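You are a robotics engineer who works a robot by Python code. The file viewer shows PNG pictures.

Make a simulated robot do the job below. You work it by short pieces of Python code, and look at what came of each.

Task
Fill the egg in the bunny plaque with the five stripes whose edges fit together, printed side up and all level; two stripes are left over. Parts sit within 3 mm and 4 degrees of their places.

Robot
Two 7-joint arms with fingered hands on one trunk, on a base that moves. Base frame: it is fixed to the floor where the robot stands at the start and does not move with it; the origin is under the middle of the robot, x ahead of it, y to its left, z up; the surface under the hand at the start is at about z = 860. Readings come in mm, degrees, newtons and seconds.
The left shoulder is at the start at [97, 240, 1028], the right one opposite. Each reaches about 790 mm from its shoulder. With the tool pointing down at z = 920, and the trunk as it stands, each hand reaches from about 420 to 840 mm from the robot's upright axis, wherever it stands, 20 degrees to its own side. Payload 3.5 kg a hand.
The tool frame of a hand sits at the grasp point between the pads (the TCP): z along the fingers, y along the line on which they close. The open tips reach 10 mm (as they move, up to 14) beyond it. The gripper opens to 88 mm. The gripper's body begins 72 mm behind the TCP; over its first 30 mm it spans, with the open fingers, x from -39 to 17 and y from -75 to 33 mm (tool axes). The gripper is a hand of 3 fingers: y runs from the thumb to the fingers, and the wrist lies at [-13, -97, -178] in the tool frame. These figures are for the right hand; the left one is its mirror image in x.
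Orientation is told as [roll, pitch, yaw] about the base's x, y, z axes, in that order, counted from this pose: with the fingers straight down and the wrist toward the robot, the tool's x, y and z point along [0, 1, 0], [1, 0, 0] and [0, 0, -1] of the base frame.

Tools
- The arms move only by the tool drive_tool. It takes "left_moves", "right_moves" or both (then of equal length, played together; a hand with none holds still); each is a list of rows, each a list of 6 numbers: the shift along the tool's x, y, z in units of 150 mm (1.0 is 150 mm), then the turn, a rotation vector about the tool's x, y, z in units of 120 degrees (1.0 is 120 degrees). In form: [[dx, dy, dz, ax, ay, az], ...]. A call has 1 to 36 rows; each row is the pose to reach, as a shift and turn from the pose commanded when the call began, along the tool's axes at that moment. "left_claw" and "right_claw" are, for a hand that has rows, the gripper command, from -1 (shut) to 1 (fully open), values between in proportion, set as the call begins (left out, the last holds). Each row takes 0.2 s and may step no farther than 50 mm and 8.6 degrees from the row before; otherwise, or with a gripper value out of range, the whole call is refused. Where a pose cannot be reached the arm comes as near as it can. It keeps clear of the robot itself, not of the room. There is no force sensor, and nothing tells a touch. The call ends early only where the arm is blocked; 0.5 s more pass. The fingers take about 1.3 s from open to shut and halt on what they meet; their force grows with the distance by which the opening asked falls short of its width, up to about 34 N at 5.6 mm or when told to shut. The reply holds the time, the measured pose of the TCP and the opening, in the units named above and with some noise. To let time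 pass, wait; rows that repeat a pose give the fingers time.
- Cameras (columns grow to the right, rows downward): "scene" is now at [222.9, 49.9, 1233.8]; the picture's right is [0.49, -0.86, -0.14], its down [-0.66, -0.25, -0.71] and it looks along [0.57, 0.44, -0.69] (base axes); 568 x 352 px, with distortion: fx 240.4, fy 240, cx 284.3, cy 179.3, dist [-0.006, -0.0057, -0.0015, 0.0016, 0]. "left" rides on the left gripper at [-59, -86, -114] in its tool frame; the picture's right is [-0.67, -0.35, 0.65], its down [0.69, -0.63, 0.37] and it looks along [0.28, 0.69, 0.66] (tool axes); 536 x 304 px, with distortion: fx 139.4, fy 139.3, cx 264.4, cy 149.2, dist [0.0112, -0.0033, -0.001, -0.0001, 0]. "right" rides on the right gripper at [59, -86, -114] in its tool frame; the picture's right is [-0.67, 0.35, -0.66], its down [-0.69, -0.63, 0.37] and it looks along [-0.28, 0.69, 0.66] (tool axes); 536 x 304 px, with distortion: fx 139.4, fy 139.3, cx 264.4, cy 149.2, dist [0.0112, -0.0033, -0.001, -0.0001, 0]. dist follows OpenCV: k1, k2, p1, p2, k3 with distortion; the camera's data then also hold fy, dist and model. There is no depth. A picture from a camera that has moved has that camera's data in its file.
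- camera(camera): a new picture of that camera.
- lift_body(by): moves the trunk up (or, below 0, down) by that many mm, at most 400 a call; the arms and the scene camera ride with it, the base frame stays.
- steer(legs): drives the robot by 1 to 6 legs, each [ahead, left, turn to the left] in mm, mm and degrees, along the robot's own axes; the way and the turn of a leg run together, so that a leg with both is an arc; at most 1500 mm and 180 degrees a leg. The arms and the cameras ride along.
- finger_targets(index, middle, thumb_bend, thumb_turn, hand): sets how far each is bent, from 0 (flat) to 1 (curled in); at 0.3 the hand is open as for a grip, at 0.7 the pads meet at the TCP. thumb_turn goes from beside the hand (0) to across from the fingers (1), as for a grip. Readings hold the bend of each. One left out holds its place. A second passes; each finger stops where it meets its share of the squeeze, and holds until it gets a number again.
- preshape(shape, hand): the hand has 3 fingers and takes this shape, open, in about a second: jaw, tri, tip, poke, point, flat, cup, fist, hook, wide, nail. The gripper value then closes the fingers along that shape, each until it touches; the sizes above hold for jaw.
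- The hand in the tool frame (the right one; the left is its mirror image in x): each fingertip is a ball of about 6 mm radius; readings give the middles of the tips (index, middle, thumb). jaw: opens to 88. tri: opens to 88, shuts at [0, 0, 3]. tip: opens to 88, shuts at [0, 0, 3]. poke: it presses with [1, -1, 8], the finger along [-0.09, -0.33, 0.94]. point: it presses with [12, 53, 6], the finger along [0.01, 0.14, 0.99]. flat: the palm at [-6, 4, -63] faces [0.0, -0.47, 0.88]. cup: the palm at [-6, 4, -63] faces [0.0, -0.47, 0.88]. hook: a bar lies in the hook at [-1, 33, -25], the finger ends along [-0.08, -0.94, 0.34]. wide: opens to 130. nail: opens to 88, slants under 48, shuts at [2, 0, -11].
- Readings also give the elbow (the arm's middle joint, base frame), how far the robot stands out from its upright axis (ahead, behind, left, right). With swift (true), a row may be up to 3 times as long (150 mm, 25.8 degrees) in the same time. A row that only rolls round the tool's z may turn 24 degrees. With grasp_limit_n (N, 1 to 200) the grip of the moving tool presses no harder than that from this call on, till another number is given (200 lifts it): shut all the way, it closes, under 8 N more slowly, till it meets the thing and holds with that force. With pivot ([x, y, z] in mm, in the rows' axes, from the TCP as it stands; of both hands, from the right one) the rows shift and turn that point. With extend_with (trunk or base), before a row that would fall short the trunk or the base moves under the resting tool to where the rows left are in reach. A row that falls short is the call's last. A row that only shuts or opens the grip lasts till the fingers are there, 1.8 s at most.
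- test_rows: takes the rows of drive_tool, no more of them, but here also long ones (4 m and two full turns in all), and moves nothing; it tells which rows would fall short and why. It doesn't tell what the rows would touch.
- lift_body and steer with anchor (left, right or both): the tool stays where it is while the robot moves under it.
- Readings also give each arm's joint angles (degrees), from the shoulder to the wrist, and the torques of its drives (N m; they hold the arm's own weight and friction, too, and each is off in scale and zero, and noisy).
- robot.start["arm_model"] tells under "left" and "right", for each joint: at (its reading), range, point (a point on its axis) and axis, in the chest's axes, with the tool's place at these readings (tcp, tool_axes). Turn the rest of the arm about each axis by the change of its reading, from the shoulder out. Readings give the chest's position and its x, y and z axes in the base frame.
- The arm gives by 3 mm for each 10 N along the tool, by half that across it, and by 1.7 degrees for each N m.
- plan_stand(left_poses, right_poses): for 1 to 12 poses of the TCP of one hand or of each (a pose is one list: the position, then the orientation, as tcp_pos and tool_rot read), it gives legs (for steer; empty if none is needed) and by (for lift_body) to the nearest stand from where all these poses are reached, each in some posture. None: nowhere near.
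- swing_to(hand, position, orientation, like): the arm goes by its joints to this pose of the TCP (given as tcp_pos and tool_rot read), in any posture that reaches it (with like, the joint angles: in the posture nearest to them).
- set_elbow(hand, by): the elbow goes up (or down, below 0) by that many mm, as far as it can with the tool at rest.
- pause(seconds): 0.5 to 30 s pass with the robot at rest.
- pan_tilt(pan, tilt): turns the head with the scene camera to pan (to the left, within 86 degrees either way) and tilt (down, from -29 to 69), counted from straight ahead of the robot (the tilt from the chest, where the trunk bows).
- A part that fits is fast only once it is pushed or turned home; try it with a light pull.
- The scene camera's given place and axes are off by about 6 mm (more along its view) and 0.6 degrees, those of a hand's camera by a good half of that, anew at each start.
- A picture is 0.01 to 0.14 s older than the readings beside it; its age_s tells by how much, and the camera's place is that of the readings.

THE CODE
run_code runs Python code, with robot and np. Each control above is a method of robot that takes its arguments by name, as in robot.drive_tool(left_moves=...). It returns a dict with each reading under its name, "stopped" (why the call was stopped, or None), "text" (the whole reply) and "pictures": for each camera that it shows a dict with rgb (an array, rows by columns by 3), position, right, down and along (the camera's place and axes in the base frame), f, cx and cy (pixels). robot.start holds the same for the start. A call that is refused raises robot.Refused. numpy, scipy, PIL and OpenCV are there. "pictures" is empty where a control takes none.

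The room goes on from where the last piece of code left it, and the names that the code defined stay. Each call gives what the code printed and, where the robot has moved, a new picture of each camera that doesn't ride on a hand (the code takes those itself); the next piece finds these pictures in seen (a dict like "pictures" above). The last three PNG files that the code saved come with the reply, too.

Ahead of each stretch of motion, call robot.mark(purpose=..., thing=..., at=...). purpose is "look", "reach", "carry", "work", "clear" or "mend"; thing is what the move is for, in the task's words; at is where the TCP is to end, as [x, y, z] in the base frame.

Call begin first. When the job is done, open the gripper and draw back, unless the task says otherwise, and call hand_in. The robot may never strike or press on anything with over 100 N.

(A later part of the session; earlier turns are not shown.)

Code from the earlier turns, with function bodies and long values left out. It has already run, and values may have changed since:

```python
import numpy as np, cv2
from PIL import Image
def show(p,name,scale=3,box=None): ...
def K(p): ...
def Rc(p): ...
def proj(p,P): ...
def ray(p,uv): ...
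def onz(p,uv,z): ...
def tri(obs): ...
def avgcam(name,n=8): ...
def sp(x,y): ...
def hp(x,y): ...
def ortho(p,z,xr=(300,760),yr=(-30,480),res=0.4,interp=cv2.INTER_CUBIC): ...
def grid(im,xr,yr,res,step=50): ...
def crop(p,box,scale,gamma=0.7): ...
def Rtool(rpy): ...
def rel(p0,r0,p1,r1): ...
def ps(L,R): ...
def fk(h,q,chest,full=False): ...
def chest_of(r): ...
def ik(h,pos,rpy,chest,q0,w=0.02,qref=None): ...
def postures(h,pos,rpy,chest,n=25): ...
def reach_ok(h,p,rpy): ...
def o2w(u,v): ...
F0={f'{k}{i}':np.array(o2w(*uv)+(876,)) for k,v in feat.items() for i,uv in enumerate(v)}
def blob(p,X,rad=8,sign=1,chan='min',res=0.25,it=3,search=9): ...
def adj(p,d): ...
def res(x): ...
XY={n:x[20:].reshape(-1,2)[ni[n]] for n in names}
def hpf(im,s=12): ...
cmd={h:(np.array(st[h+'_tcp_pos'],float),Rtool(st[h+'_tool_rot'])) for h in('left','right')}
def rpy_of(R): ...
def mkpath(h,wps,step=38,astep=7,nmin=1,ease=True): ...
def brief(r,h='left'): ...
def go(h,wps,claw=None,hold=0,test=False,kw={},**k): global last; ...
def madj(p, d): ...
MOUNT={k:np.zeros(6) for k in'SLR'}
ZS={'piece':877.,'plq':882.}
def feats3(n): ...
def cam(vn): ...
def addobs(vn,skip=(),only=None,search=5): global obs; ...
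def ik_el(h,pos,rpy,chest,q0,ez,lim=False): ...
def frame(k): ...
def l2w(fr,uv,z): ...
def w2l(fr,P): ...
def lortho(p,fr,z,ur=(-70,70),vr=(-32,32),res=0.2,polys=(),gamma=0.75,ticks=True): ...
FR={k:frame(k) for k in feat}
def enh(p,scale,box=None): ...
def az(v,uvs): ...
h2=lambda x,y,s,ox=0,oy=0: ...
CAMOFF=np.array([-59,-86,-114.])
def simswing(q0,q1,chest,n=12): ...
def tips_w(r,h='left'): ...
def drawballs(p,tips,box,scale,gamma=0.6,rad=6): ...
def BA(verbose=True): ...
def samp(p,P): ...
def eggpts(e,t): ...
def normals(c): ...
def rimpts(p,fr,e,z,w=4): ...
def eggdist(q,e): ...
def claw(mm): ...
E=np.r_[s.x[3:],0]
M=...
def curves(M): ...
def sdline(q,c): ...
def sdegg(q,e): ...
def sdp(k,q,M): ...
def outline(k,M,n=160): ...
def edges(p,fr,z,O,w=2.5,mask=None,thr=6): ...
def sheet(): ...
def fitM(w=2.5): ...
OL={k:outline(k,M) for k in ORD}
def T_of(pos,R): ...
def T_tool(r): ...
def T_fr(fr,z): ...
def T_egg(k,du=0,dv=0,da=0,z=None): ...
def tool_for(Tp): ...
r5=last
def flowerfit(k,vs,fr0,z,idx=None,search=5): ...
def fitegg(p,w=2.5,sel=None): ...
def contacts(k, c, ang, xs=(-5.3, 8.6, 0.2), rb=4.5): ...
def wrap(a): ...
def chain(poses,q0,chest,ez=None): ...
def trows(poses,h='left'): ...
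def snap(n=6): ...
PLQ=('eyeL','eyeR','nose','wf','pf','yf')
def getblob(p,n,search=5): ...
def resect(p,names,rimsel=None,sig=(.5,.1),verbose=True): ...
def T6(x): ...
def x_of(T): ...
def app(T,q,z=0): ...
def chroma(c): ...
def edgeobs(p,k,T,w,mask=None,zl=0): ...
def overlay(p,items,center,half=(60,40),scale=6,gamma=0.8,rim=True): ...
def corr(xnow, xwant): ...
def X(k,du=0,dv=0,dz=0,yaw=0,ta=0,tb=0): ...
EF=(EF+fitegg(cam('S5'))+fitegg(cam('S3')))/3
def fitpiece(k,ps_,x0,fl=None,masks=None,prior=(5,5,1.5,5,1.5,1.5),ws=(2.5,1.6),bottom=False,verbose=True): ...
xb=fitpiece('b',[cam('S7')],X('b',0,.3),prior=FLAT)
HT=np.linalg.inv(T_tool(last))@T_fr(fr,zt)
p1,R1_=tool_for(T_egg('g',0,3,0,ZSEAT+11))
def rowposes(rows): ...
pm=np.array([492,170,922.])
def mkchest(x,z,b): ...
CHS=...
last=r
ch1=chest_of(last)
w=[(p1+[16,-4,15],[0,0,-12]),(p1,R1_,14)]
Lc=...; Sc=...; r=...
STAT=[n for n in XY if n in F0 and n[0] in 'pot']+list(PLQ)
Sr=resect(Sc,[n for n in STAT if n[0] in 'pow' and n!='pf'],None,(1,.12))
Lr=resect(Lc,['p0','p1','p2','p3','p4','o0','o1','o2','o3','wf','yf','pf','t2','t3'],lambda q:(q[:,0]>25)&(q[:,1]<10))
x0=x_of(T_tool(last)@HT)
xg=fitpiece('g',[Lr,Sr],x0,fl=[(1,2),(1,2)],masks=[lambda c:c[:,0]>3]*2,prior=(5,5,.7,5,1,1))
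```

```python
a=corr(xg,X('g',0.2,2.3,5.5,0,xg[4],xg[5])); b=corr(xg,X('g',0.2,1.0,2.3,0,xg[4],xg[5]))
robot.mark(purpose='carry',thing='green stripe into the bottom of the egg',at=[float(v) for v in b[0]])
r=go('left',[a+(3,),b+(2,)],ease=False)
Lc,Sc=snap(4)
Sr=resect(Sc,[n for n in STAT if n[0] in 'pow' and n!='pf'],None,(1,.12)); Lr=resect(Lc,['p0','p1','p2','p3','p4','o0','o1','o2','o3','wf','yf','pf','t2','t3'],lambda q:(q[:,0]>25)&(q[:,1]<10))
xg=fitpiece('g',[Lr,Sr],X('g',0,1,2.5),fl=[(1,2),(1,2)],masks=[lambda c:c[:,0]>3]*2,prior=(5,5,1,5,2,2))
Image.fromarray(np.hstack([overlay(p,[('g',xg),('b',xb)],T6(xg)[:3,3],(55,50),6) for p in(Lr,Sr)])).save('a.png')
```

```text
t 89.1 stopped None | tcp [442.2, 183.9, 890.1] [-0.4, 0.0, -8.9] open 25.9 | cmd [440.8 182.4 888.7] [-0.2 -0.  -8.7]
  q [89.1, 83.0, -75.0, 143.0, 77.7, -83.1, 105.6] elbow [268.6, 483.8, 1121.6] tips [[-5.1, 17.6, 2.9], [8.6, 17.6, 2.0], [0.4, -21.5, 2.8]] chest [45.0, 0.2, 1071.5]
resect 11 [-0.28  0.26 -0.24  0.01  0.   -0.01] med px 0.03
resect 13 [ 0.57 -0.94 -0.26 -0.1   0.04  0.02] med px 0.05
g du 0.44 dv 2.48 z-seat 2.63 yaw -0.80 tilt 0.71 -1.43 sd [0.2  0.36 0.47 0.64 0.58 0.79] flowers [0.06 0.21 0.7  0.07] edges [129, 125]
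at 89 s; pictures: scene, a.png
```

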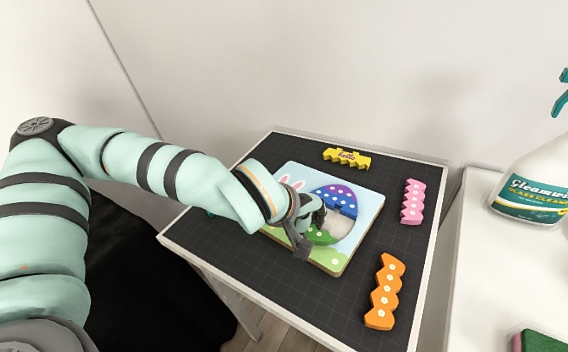

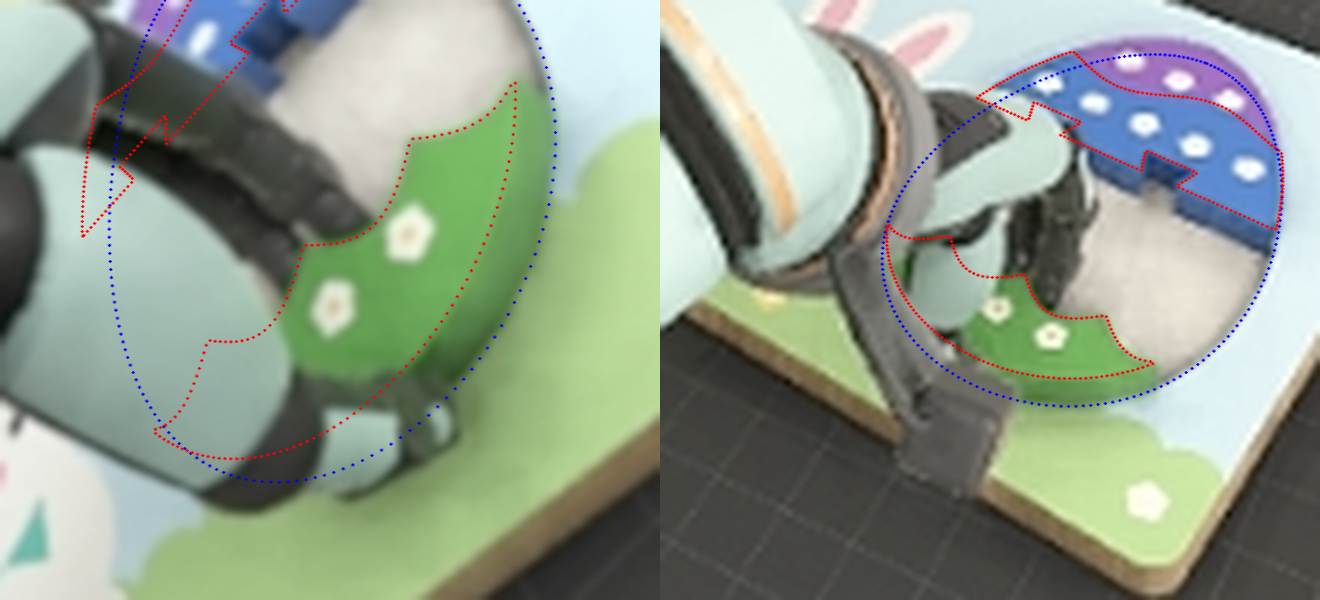

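```python
robot.mark(purpose='clear',thing='green stripe',at=[float(v) for v in cmd['left'][0]+[0,0,25]])
r=robot.preshape(shape='wide',hand='left'); last=r; brief(r); print(r['left_bend'])
Lc,Sc=snap(4)
Sr=resect(Sc,[n for n in STAT if n[0] in 'pow' and n!='pf'],None,(1,.12)); Lr=resect(Lc,['p0','p1','p2','p3','p4','o0','o1','o2','o3','wf','t2','t3'],lambda q:(q[:,0]>50)&(q[:,1]<10))
xg=fitpiece('g',[Lr,Sr],X('g',0,2.5,0),fl=[(1,2),(1,2)],masks=[lambda c:c[:,0]>3]*2,prior=(5,5,1,5,2,2))
Image.fromarray(np.hstack([overlay(p,[('g',xg),('b',xb)],T6(xg)[:3,3],(55,50),6) for p in(Lr,Sr)])).save('a.png'); show(Lc,'l.png',2.6)
```

```text
t 90.0 stopped None | tcp [441.0, 182.4, 889.7] [-0.4, 0.1, -8.9] open 126.1 | cmd [440.8 182.4 888.7] [-0.2 -0.  -8.7]
  q [89.1, 82.8, -75.0, 143.0, 77.7, -83.2, 105.8] elbow [270.1, 485.0, 1121.8] tips [[-5.3, 67.8, -11.4], [8.6, 68.5, -9.2], [-1.5, -68.2, -10.5]] chest [45.0, 0.4, 1071.4]
[0.15, 0.17, 0.0, 1.0]
resect 11 [ 0.01  0.3  -0.3   0.    0.01 -0.03] med px 0.03
resect 11 [ 0.6  -0.77 -0.2  -0.05  0.06  0.03] med px 0.04
g du 1.78 dv 5.05 z-seat -0.46 yaw 1.10 tilt -0.58 2.29 sd [0.19 0.37 0.48 0.68 0.55 0.83] flowers [0.41 0.36 0.12 0.18] edges [127, 124]
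at 90 s; pictures: scene, a.png, l.png
```

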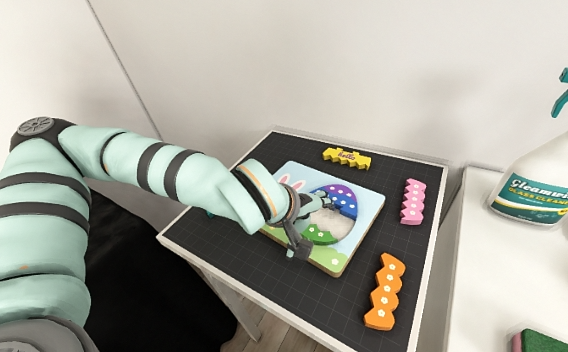

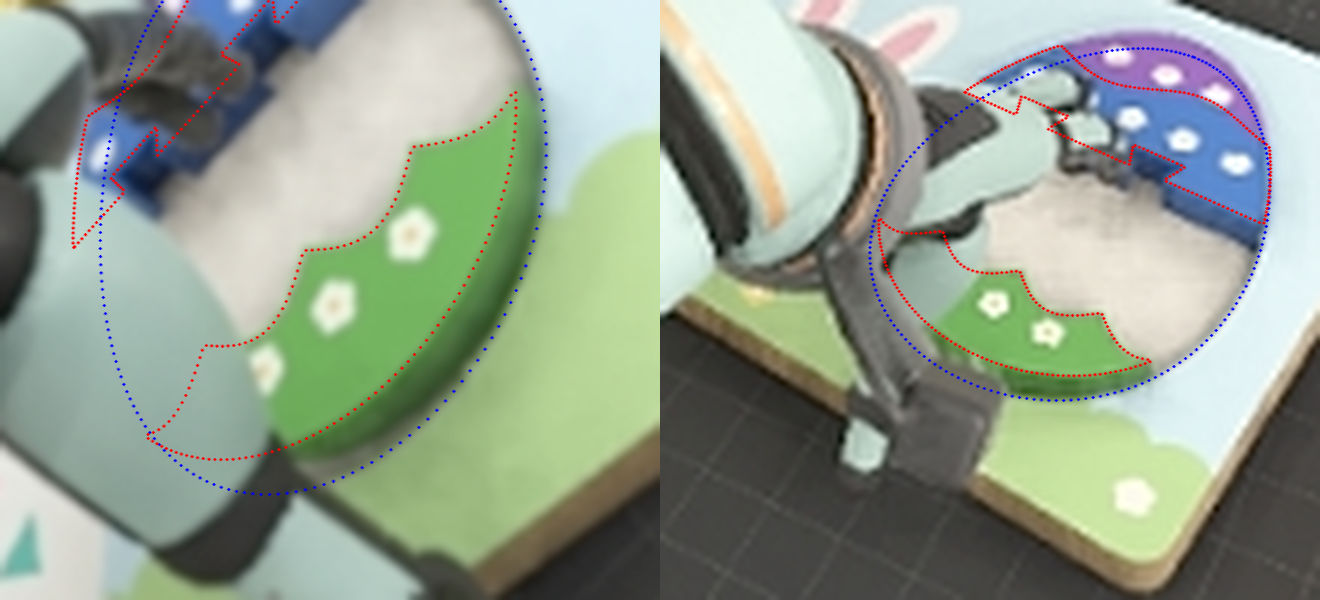

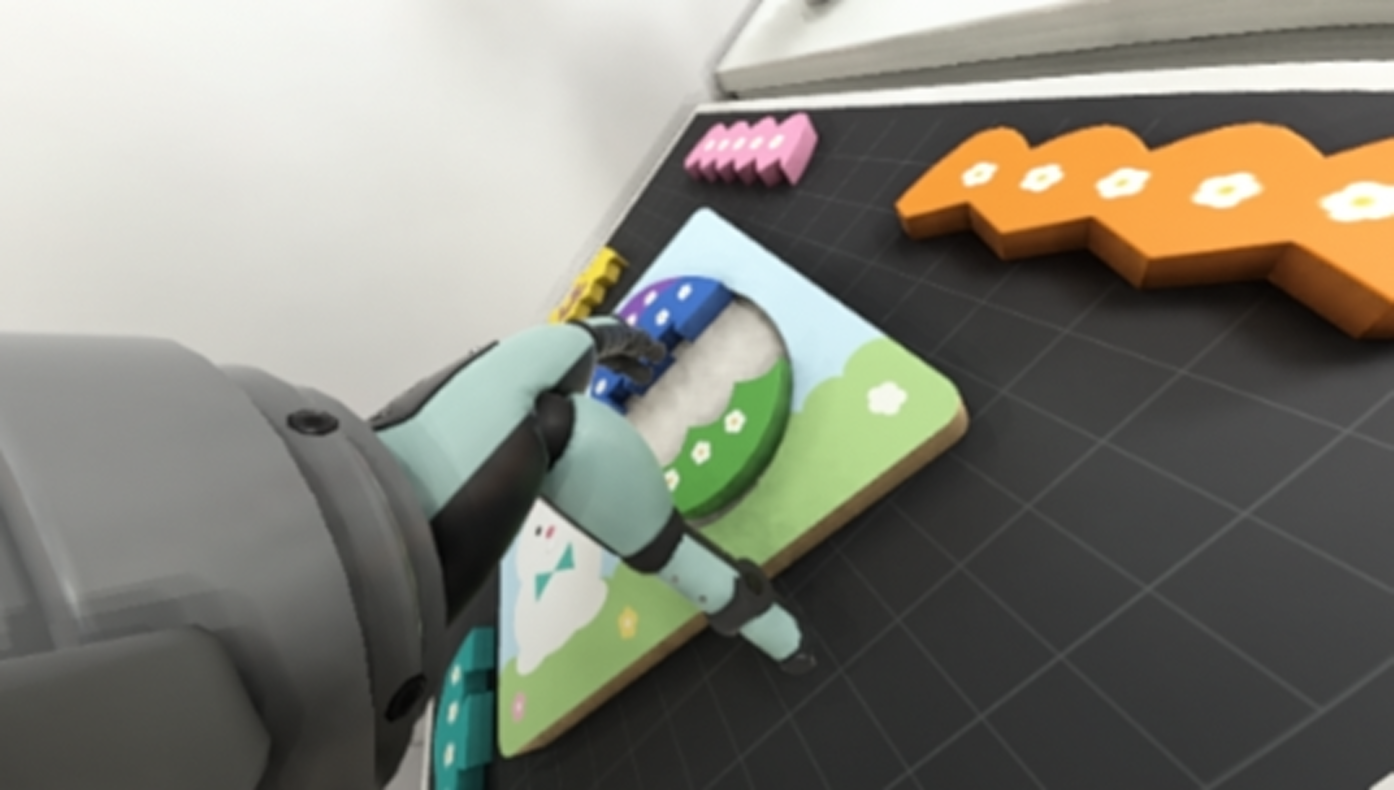

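```python
def toolplane(p,r,x,yr=(-95,95),zr=(-100,15),res=0.15):
    T=T_tool(r); Y,Z=np.meshgrid(np.arange(yr[0],yr[1],res),np.arange(zr[0],zr[1],res))
    uv=proj(p,app(T,np.stack([np.full_like(Y,x),Y,Z],-1))).astype(np.float32)
    im=cv2.remap(p['rgb'],uv[...,0],uv[...,1],cv2.INTER_CUBIC); im=(255*(im/255.)**0.55).astype(np.uint8)
    for y in range(-90,91,10):
        for z in range(-90,11,10): cv2.circle(im,(int((y-yr[0])/res),int((z-zr[0])/res)),2,(255,0,0),-1)
    for t in r['left_fingertips']: cv2.circle(im,(int((t[1]-yr[0])/res),int((t[2]-zr[0])/res)),int(5/res),(255,255,0),1)
    return im
Image.fromarray(toolplane(Lc,last,-2)).save('a.png')
Image.fromarray(toolplane(Sc,last,-2)).save('b.png')
Image.fromarray(toolplane(cam('S0'),robot.start,-2)).save('c.png')
```

```text
at 90 s; pictures: a.png, b.png, c.png
```

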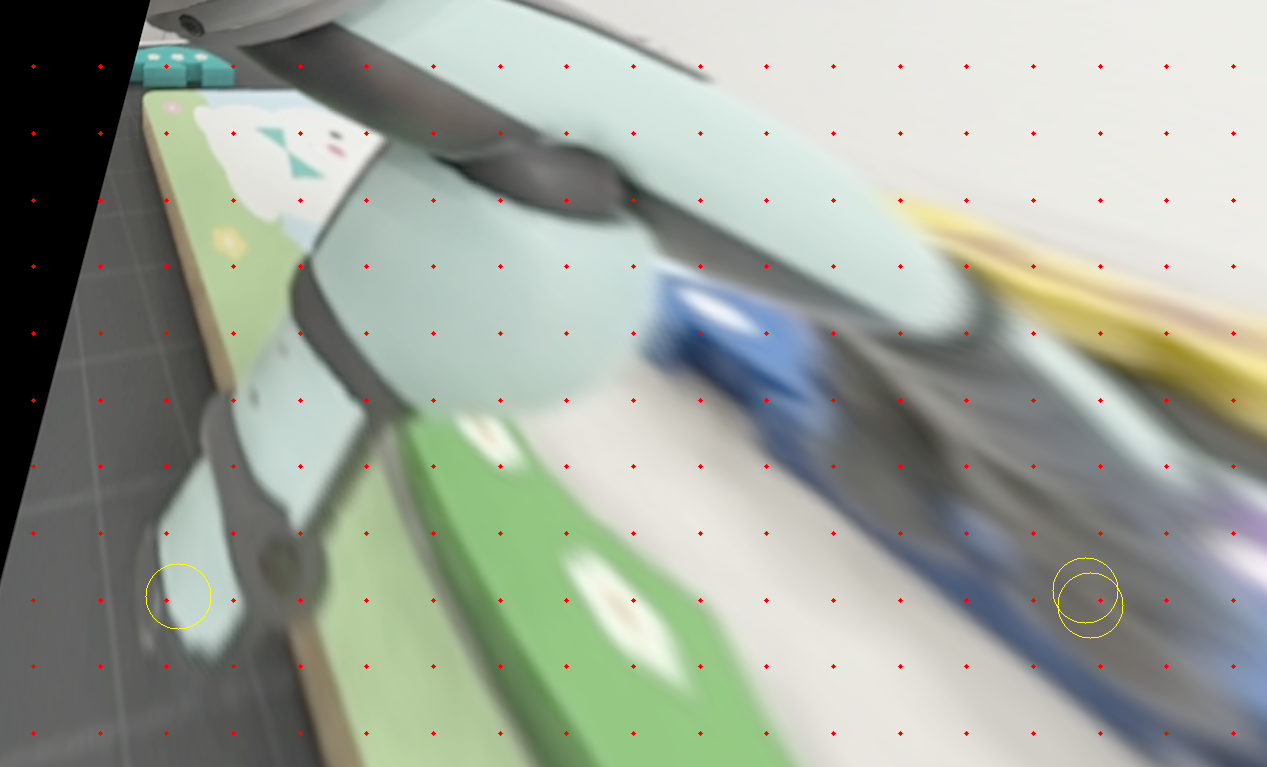

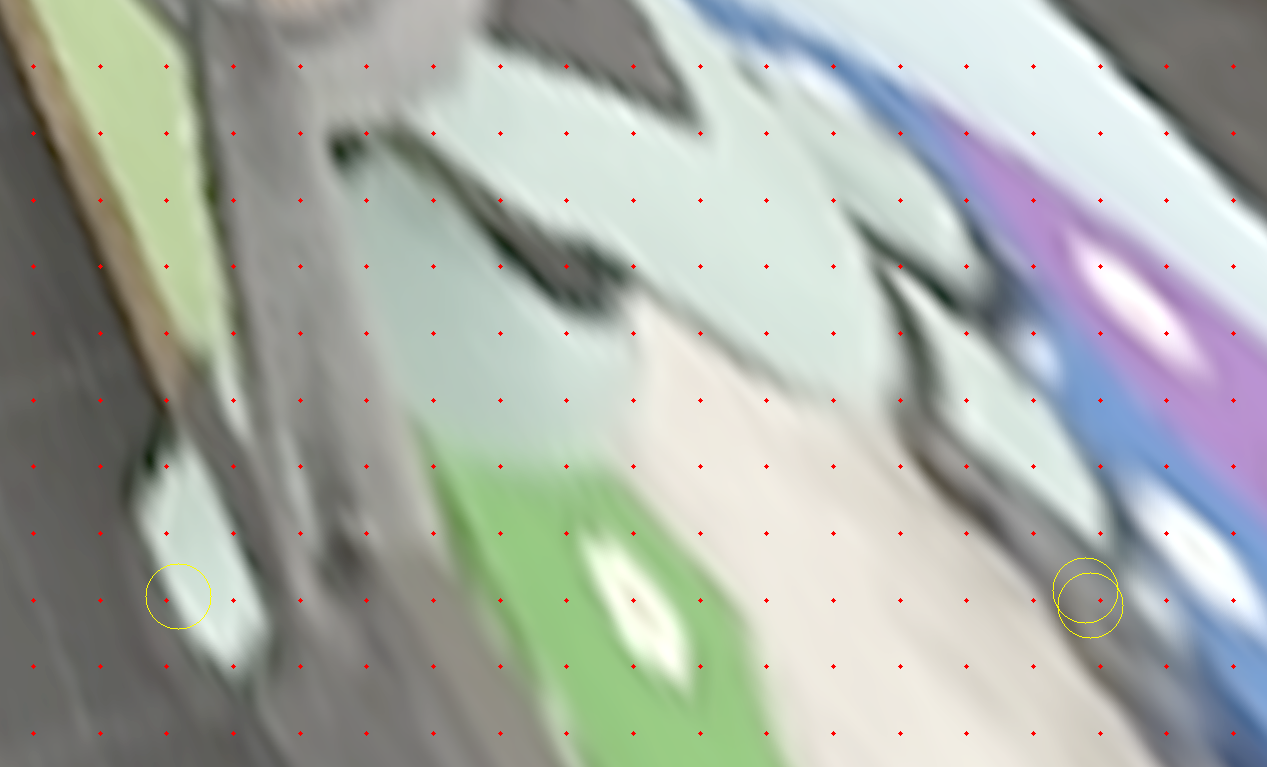

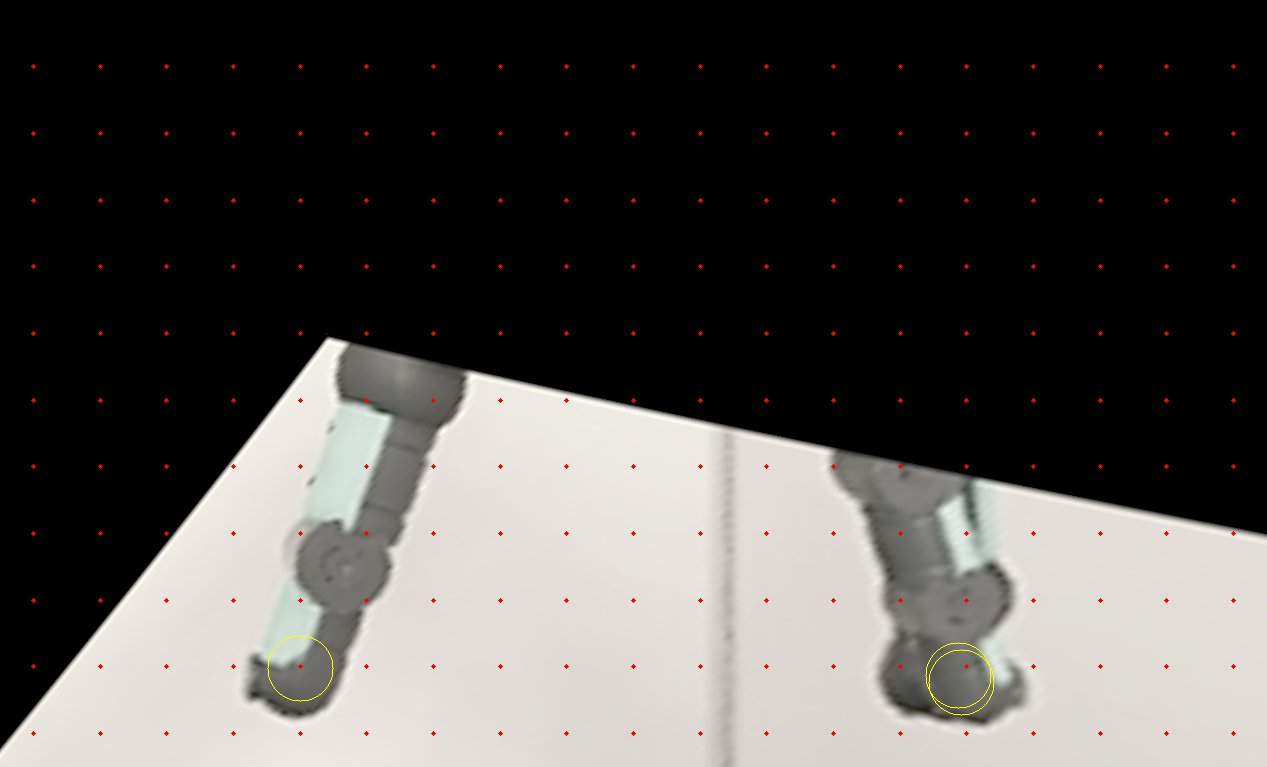

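```python
ch1=chest_of(last); cmd['right']=(np.array(last['right_tcp_pos']),Rtool(last['right_tool_rot']))
print(last['right_joint angles'])
gp=l2w(FR['p'],[0,0],873.); pl=l2w(EF,[0,-28],895.)
def chain(poses,q0,chest,h='left',w=0.01):
    q=np.array(q0,float); co=CAMOFF*[1 if h=='left' else -1,1,1]
    for p,y in poses:
        q,e,a=ik(h,np.array(p,float),[0,0,y],chest,q,w=w); P,R,pts=fk(h,q,chest,True)
        print(np.round(p),y,q.round(),round(e,1),round(a,1),'elb',pts[3].round(),'cam',(P+R@co).round())
    return q
for yg in(60,70,80,93.6):
    print('left',yg); trows([((cmd['left'][0]+gp)/2+[0,0,40],yg/2),(gp+[0,0,30],yg),(gp,yg)])
chain([((cmd['left'][0]+gp)/2+[0,0,40],30),(gp+[0,0,30],60),(gp,60),(gp,70),(gp,80),(gp,93.6)],last['left_joint angles'],ch1)
chain([((cmd['left'][0]+gp)/2+[0,0,40],30),(gp+[0,0,30],60),(gp,60),(gp,70),(gp,80),(gp,93.6)],[140,60,-90,100,120,-100,130],CHS[-100])
print('right')
chain([([480,-150,1080],20),([550,-50,1000],55),(gp+[0,0,30],93.6),(gp,93.6)],last['right_joint angles'],ch1,'right')
for q in postures('right',gp,[0,0,93.6],ch1,20): print(q.round(),fk('right',q,ch1,True)[2][3].round())
for dv in(0,3,5,7,9,11,13,15):
    q=OL['p'][0]+[0,M['fp']+dv]; d=-sdegg(q,E); print(dv,d[q[:,0]<0].min().round(2),d[q[:,0]>0].min().round(2),end=' | ')
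```

```text
[112.4, 93.6, -51.2, 116.1, -119.8, 124.4, -170.6]
left 60
every row is in reach
left 70
every row is in reach
left 80
every row is in reach
left 93.6
left hand would fall short: row 2, 3 (row 2: the arm would meet the robot's body; short by 13.0 mm and 5.0 degrees; the last pose is in reach with the trunk moved by -150.0 mm; with extend_with the robot looks for a place from which the rows are in reach)
[528. 104. 921.] 30 [ 115.   51.  -92.  113.  104. -109.  153.] 0.0 0.0 elb [ 374.  337. 1173.] cam [ 483.   10. 1035.]
[616.  26. 903.] 60 [ 116.   20.  -96.   62.  121. -119.  164.] 0.0 0.0 elb [ 398.  182. 1137.] cam [ 624.  -78. 1017.]
[616.  26. 873.] 60 [ 113.   19.  -97.   62.  118. -117.  164.] 0.0 0.0 elb [ 401.  180. 1120.] cam [624. -78. 987.]
[616.  26. 873.] 70 [ 115.   15. -103.   53.  128. -118.  169.] 0.0 0.0 elb [ 395.  155. 1123.] cam [642. -75. 987.]
[616.  26. 873.] 80 [ 120.    8. -119.   43.  145. -115.  169.] 0.0 0.0 elb [ 382.  120. 1129.] cam [659. -69. 987.]
[616.  26. 873.] 93.6 [ 111.   -7. -125.    5.  161. -132.  169.] 4.6 2.7 elb [ 359.   70. 1054.] cam [682. -56. 986.]
[528. 104. 921.] 30 [ 162.   61. -100.  117.  134. -114.  149.] 0.0 0.0 elb [ 364.  343. 1130.] cam [ 483.   10. 1035.]
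[616.  26. 903.] 60 [ 158.   31. -112.   75.  150. -122.  165.] 0.0 0.0 elb [ 404.  190. 1116.] cam [ 624.  -78. 1017.]
[616.  26. 873.] 60 [ 156.   31. -112.   78.  146. -119.  166.] 0.0 0.0 elb [ 413.  192. 1105.] cam [624. -78. 987.]
[616.  26. 873.] 70 [ 160.   25. -121.   72.  156. -118.  169.] 0.0 0.0 elb [ 401.  163. 1113.] cam [642. -75. 987.]
[616.  26. 873.] 80 [ 163.   23. -129.   72.  161. -112.  169.] 4.9 4.7 elb [ 390.  151. 1121.] cam [650. -65. 988.]
[616.  26. 873.] 93.6 [ 166.   23. -134.   75.  161. -103.  169.] 15.6 15.1 elb [ 381.  154. 1133.] cam [654. -46. 991.]
right
[ 480 -150 1080] 20 [ 101.   74.  -49.  121. -126.  103. -160.] 0.0 0.0 elb [ 303. -449. 1158.] cam [ 379. -124. 1194.]
[ 550  -50 1000] 55 [ 131.   61. -106.  106.  -90.   41. -169.] 7.1 6.1 elb [ 330. -366. 1238.] cam [ 437.  -77. 1103.]
[616.  26. 903.] 93.6 [ 127.   19. -144.   51. -139.  -67.  -71.] 0.0 0.0 elb [ 386. -176. 1180.] cam [ 562.  -63. 1017.]
[616.  26. 873.] 93.6 [ 124.   18. -144.   50. -139.  -64.  -74.] 0.0 0.0 elb [ 391. -175. 1162.] cam [562. -63. 987.]
[102.  28. -84.  51. 149. -72. -41.] [ 407. -243. 1082.]
[102.  28. -83.  51. -72.  73.  99.] [ 407. -243. 1081.]
[ 92.  25. -58.  51. 129. -85. -30.] [ 404. -241. 1037.]
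[ 124.   18. -144.   50. -139.  -64.  -74.] [ 391. -175. 1162.]
[ 116.   26. -117.   51.  -29.   63.   87.] [ 402. -217. 1136.]
[  89.   22.  -49.   50. -112.   91.   99.] [ 402. -236. 1020.]
[102.  28. -83.  51. 149. -72. -41.] [ 407. -243. 1082.]
[ 98. -20.  73.  51. 110. 130.  42.] [ 349.  -69. 1014.]
[ 90.  23. -52.  50. 124. -89. -28.] [ 403. -238. 1025.]
[  82.   -4.   14.   50.   77. -127.  -22.] [ 371. -145.  965.]
[ 120.   23. -128.   50. -161.  -62.  -66.] [ 398. -201. 1149.]
[  82.   10.  -17.   50.  100. -111.  -21.] [ 388. -198.  977.]
[  81.    7.  -10.   50. -161.  115.   83.] [ 384. -186.  972.]
0 0.31 0.31 | 3 0.45 0.56 | 5 0.49 0.67 | 7 0.49 0.74 | 9 0.45 0.76 | 11 0.37 0.75 | 13 0.26 0.69 | 15 0.1 0.6 |
at 90 s; pictures: scene
```

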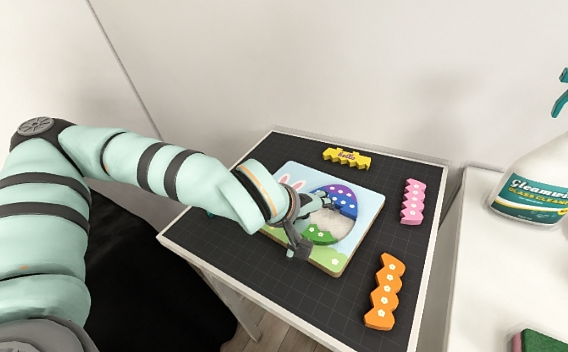

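```python
Rn=madj(avgcam('right',4),MOUNT['R'])
show(Rn,'r.png',2.4)
Image.fromarray(np.hstack([crop(Sc,(460,0,568,260),4,1),crop(cam('L7'),(100,0,300,130),8,1)[:,:1000]])).save('a.png')
show(cam('S0'),'b.png',4,(460,80,568,260))
```

```text
at 90 s; pictures: r.png, a.png, b.png
```

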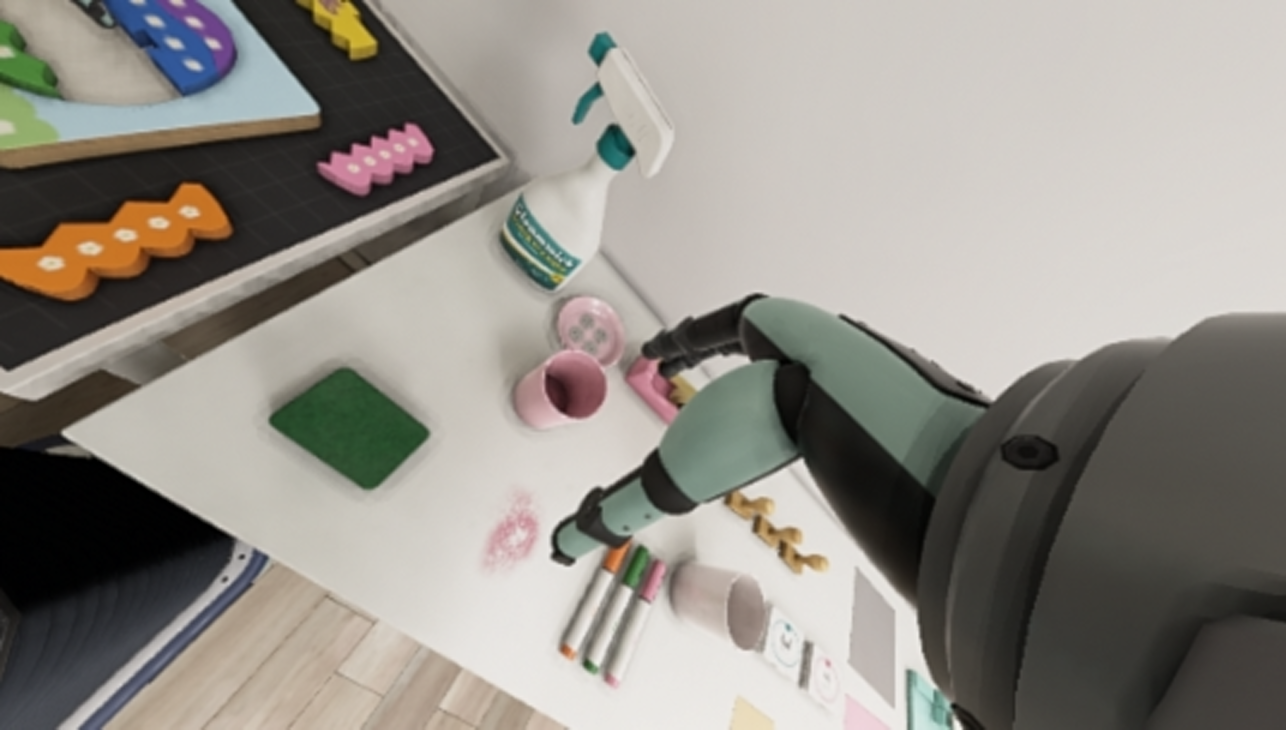

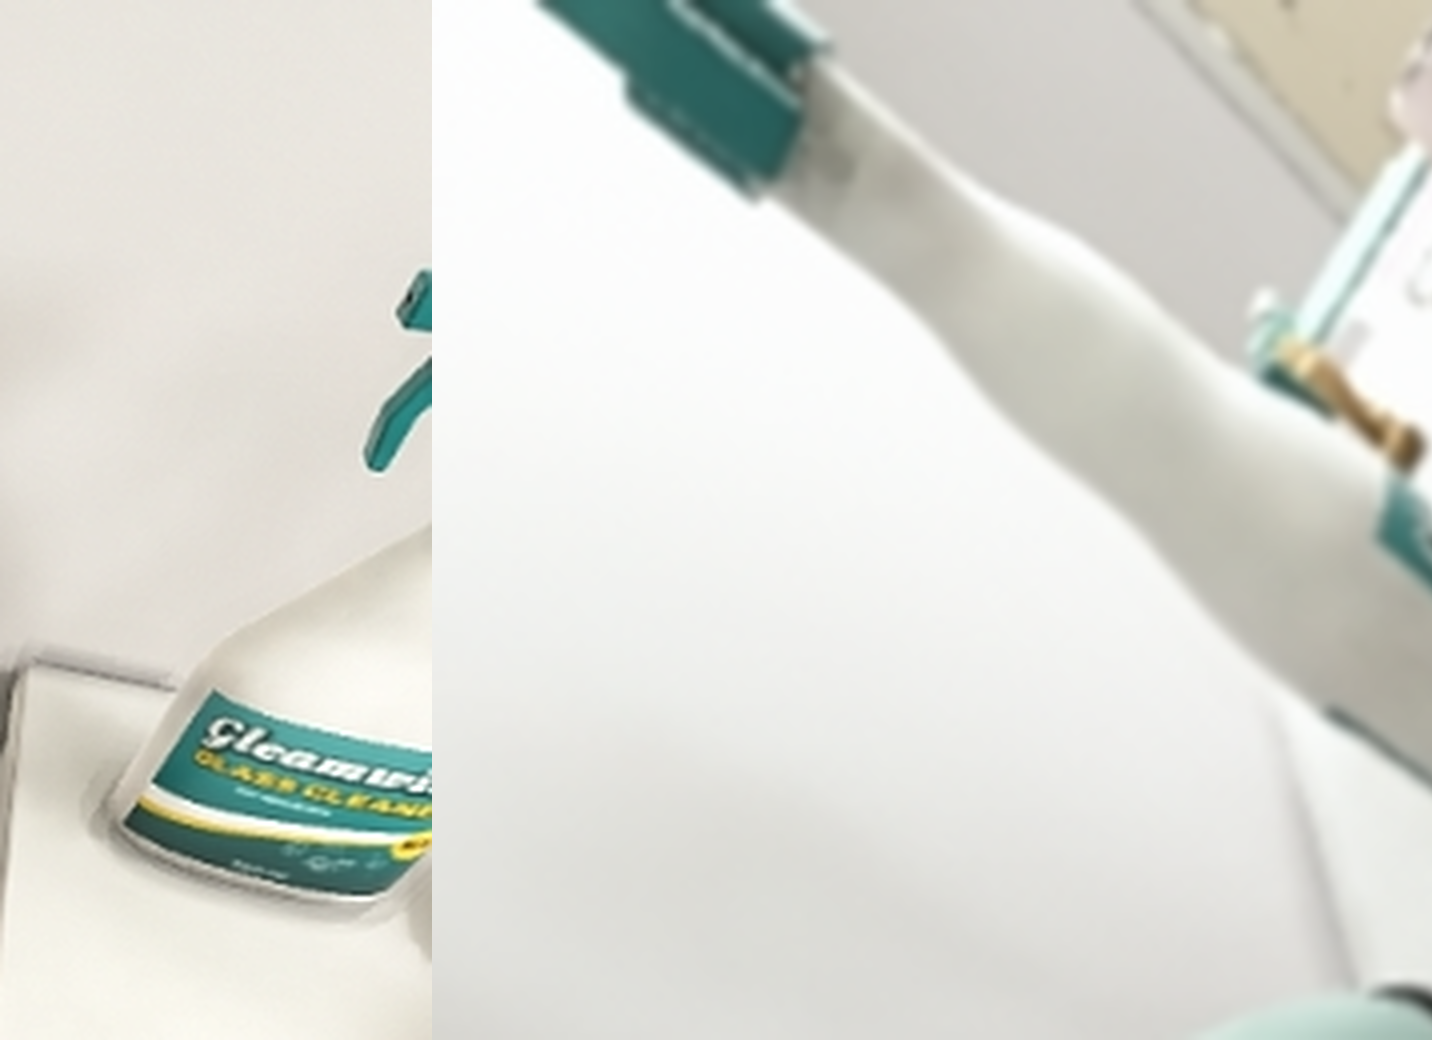

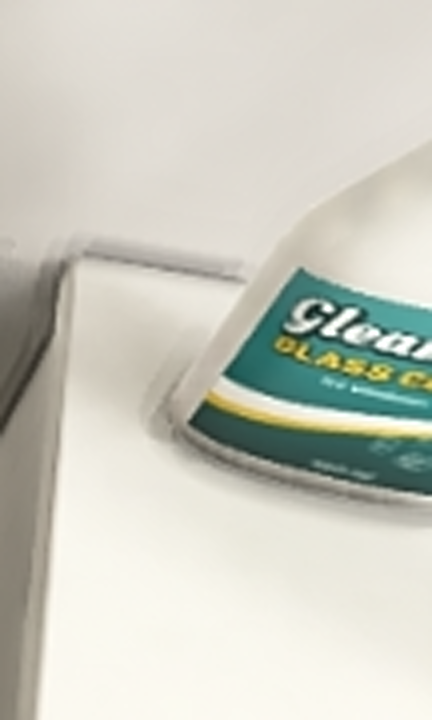

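```python
for n,a,b in(('nozzle',(410,300),(598,42)),('trigger',(375,465),(577,120)),('label top left',(213,692),(522,195)),('label bottom left',(122,825),(502,243)),('label bottom right',(375,897),(553,291))):
    X_,e=tri([(Sc,h2(*a,4,460,0)),(Rn,h2(*b,2.4))]); print(n,X_.round(),e)
print(onz(Sc,[h2(105,815,4,460,0)],866))
```

```text
nozzle [ 672.  -98. 1118.] [array([ 0.2, -1. ]), array([-0.3,  0.8])]
trigger [ 669. -114. 1061.] [array([ 0.1, -1.3]), array([-0.4,  0.9])]
label top left [ 655. -107.  956.] [array([0. , 0.2]), array([ 0. , -0.1])]
label bottom left [ 661. -111.  859.] [array([0.5, 1.7]), array([ 0.3, -1. ])]
label bottom right [ 656. -204.  864.] [array([-0.4, -1.1]), array([-0.2,  0.5])]
[[ 662.50879167 -100.76560578  866.        ]]
at 90 s; pictures: none, as the robot has not moved
```

```python
for c,ang in(([-25,1.9],-14.4),([-25.3,1.9],-13),([-24.5,1.9],-16)): print(c,ang,contacts('p',c,ang,rb=5).round(1).tolist())
# hand camera's box, drawn into the scene picture to check its size
Rcam=np.array([[-0.67,-0.35,0.65],[0.69,-0.63,0.37],[0.28,0.69,0.66]])
BOX=np.array([CAMOFF+np.array([a,b,c])@Rcam for a in(-21,21) for b in(-21,21) for c in(-24,0)])
def drawpts(p,P,box,scale):
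    im=crop(p,box,scale,0.8).copy()
    for q in (proj(p,P)-box[:2]+.5)*scale-.5: cv2.circle(im,(int(q[0]),int(q[1])),4,(255,0,0),-1)
    return im
Image.fromarray(np.hstack([drawpts(Sc,app(T_tool(last),BOX),(260,190,350,280),7),drawpts(cam('S5'),app(T_tool(r5),BOX),(220,0,310,90),7)])).save('a.png')
gp=l2w(FR['p'],[-25,1.9],873.); yg=FR['p'][2]-14.4
for pitch in(0,5):
    T=T_of(gp,Rtool([0,pitch,yg])); print(app(T,BOX).round().tolist())
    for by,q0 in((30,last['left_joint angles']),(-50,[140,30,-110,80,140,-120,160]),(-100,[160,25,-120,80,150,-120,165])):
        c=ch1 if by==30 else CHS[by]
        q,e,a=ik('left',gp,[0,pitch,yg],c,np.array(q0,float),w=0.01); print(pitch,by,q.round(),round(e,1),round(a,1),fk('left',q,c,True)[2][3].round())
```

```text
[-25, 1.9] -14.4 [[24.2, -25.7], [14.2, 54.5], [-19.6, -55.8]]
[-25.3, 1.9] -13 [[24.6, -27.1], [14.4, -27.1], [-19.5, 27.4]]
[-24.5, 1.9] -16 [[23.7, -24.1], [15.1, 56.1], [-19.8, -57.4]]
[[640.0, -67.0, 1024.0], [637.0, -49.0, 1008.0], [607.0, -87.0, 1009.0], [603.0, -70.0, 993.0], [665.0, -86.0, 997.0], [661.0, -69.0, 981.0], [632.0, -107.0, 981.0], [628.0, -89.0, 966.0]]
0 30 [ 127.    9. -127.   56.  150. -105.  169.] 0.0 0.0 [ 374.  120. 1167.]
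0 -50 [ 152.   17. -132.   70.  161. -106.  169.] 0.6 0.6 [ 375.  129. 1158.]
0 -100 [ 167.   24. -130.   79.  161. -108.  169.] 5.8 5.1 [ 374.  155. 1139.]
[[643.0, -53.0, 1031.0], [639.0, -37.0, 1014.0], [609.0, -75.0, 1018.0], [605.0, -59.0, 1000.0], [667.0, -75.0, 1005.0], [663.0, -59.0, 988.0], [633.0, -97.0, 992.0], [630.0, -81.0, 975.0]]
5 30 [ 126.   14. -122.   59.  147. -103.  169.] 0.0 0.0 [ 381.  143. 1170.]
5 -50 [ 151.   21. -129.   72.  160. -105.  169.] 0.0 0.0 [ 382.  148. 1160.]
5 -100 [ 166.   27. -128.   80.  161. -106.  169.] 4.4 4.1 [ 379.  171. 1140.]
at 90 s; pictures: a.png
```

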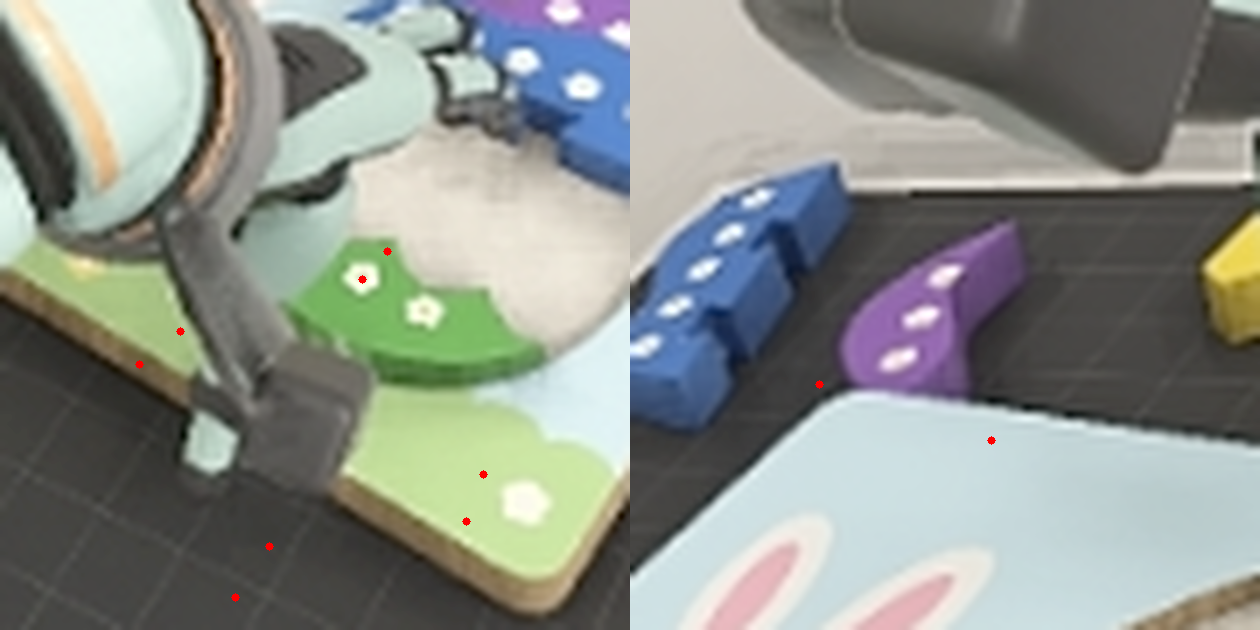

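```python
def clawW(mm): return float(np.clip(mm/65-1,-1,1))
gp=l2w(FR['p'],[-25.1,1.9],873.3); og=[0,3,FR['p'][2]-14.2]; p0=cmd['left'][0]
w=[(p0+[3,-2,24],[0,0,-7],14),(np.array([530,90,935.]),[0,1.5,42]),(gp+[0,0,24],og,20)]
if go('left',w+[(gp,og)],test=True):
    robot.mark(purpose='reach',thing='pink stripe',at=[float(v) for v in gp])
    r=go('left',w,claw=clawW(54))
    Lc,Sc=snap(6); show(Lc,'l.png',2.6)
    Image.fromarray(np.hstack([lortho(p,FR['p'],ZS['piece'],polys=[OL['p'][0]]) for p in(Lc,Sc)])).save('a.png')
    print(w2l(FR['p'],tips_w(r)).round(1),tips_w(r)[:,2].round(1))
    print(flowerfit('p',[Lc],FR['p'],ZS['piece'],idx=(1,2,3,4)),FR['p'])
```

```text
18 every row is in reach
left fingertips at the last pose, as now bent (base frame): [[608.0, 94.0, 881.0], [595.0, 97.0, 880.0], [579.0, -40.0, 887.0]]
t 94.6 stopped None | tcp [591.2, 27.1, 898.5] [0.2, 3.2, 79.4] open 55.8 | cmd [590.5  26.4 897.3] [ 0.   3.  79.4]
  q [126.6, 15.6, -117.7, 59.3, 146.6, -110.4, 173.1] elbow [383.0, 147.9, 1178.8] tips [[-5.9, 31.9, 3.5], [9.3, 33.8, 3.0], [-0.7, -33.7, 2.8]] chest [45.6, -2.1, 1073.6]
[[-10.9  31.8]
 [-25.1  37.4]
 [-31.9 -30.4]] [893.2 893.7 897.6]
(array([616.68058583,  27.78273153,  93.50275391]), array([[ 0.35587579, -0.02678816],
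       [ 0.04862767,  0.10513239],
       [-0.08230352, -0.07773344],
       [-0.26356387,  0.00271412]])) [615.63766174  26.09251214  93.55238926]
at 95 s; pictures: scene, l.png, a.png
```

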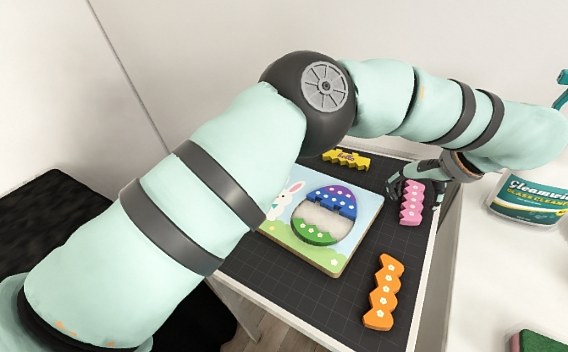

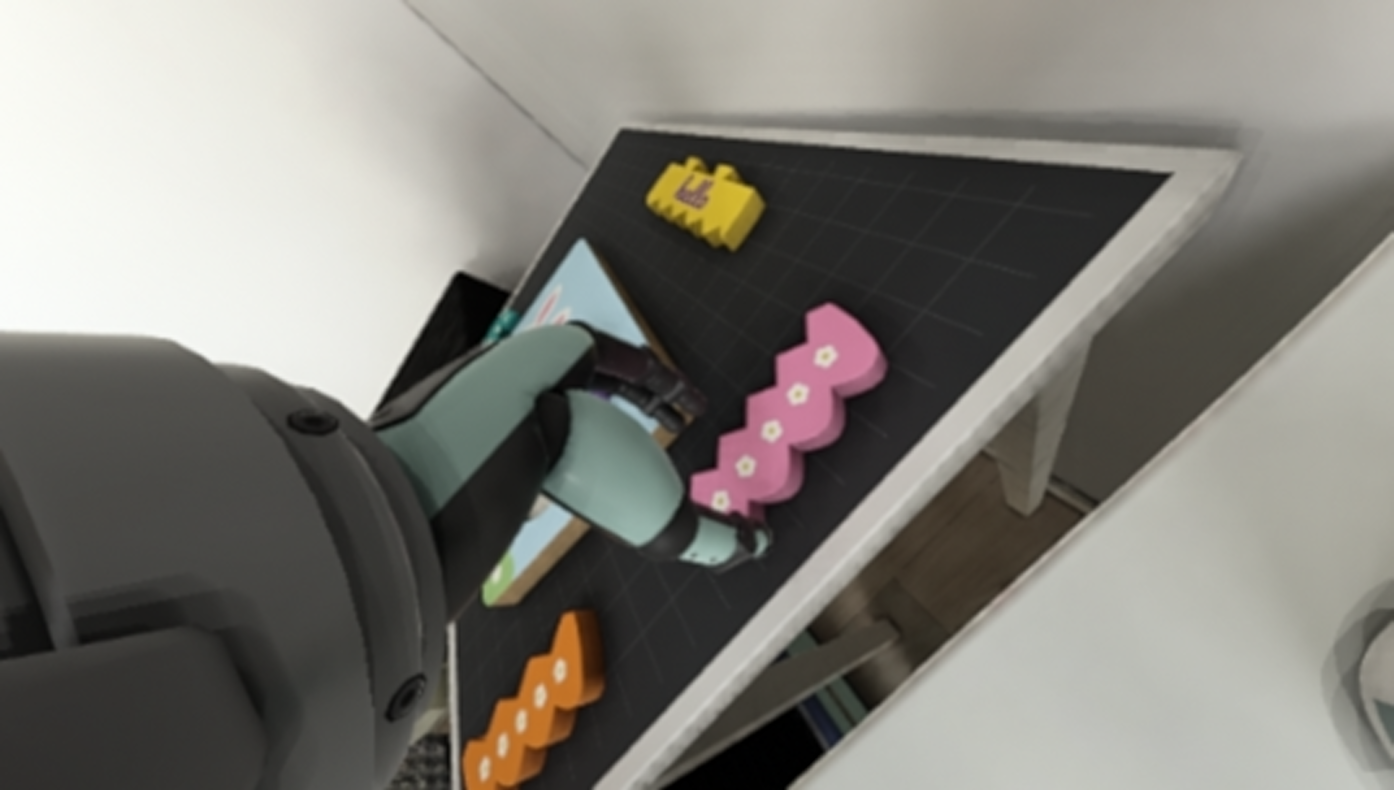

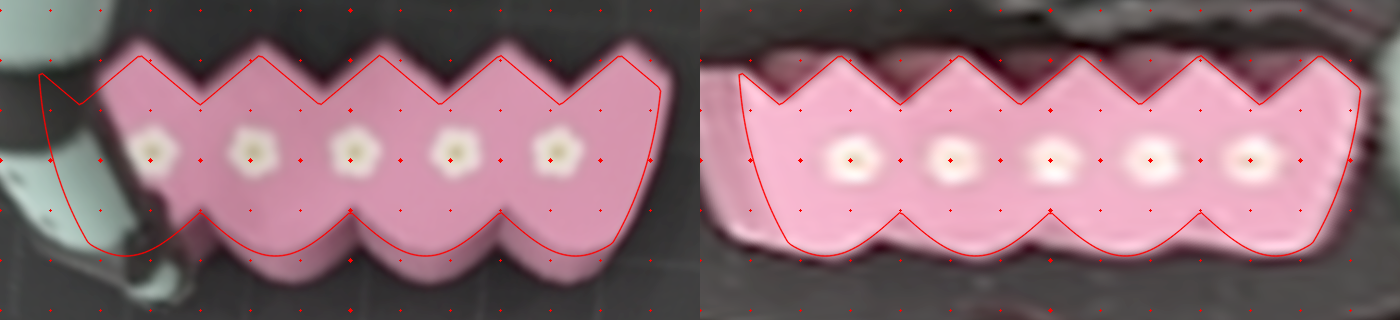

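```python
gp=l2w(FR['p'],[-25.1,2.0],873.5)
r=go('left',[(gp,og)],step=12); print(w2l(FR['p'],tips_w(r)).round(1),tips_w(r)[:,2].round(1))
r=go('left',[(gp,og)],claw=-1,kw=dict(grasp_limit_n=10)); rg=r; print(w2l(FR['p'],tips_w(r)).round(1),tips_w(r)[:,2].round(1))
La,Sa=snap(4)
robot.mark(purpose='carry',thing='pink stripe into the egg, above green',at=[484,205,896])
r=go('left',[(gp+[-2,0,28],og)],step=9,ease=False)
Lb,Sb=snap(4); zt=ZS['piece']+(last['left_tcp_pos'][2]-rg['left_tcp_pos'][2])
Image.fromarray(np.vstack([np.hstack([lortho(p,FR['p'],z,polys=[OL['p'][0]]) for p in ps_]) for ps_,z in(((La,Sa),ZS['piece']),((Lb,Sb),zt))])).save('a.png')
Image.fromarray(np.hstack([crop(p,(200,90,380,240),4,.8) for p in(La,Lb)])).save('l.png')
```

```text
t 95.6 stopped None | tcp [589.8, 28.1, 872.3] [0.1, 3.1, 79.5] open 55.8 | cmd [590.5  26.5 873.5] [ 0.   3.  79.4]
  q [124.2, 14.8, -118.2, 59.7, 144.1, -107.8, 173.4] elbow [383.3, 150.1, 1168.0] tips [[-5.9, 31.9, 3.5], [9.3, 33.8, 3.0], [-0.7, -33.7, 2.8]] chest [45.6, -2.1, 1073.6]
[[-12.3  32.9]
 [-26.5  38.4]
 [-33.2 -29.4]] [867.1 867.5 871.3]
t 97.1 stopped None | tcp [589.7, 28.0, 872.6] [0.1, 3.2, 79.5] open 25.9 | cmd [590.5  26.5 873.5] [ 0.   3.  79.4]
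  q [124.3, 14.8, -118.2, 59.7, 144.1, -107.8, 173.4] elbow [383.3, 150.1, 1168.0] tips [[-5.3, 20.2, 2.8], [9.0, 12.7, 3.4], [0.4, -25.5, 3.0]] chest [45.5, -2.1, 1073.6]
[[-15.8  21.6]
 [-31.5  17.8]
 [-32.4 -21.3]] [868.7 868.5 871. ]
t 98.3 stopped None | tcp [588.3, 27.4, 902.8] [0.1, 3.2, 79.5] open 22.7 | cmd [588.5  26.5 901.5] [ 0.   3.  79.4]
  q [127.2, 16.2, -117.6, 60.3, 147.0, -110.6, 173.5] elbow [380.7, 150.1, 1183.0] tips [[-5.7, 19.0, 2.9], [8.3, 10.0, 2.7], [-0.4, -22.3, 2.9]] chest [45.4, -2.1, 1073.6]
at 98 s; pictures: scene, a.png, l.png
```

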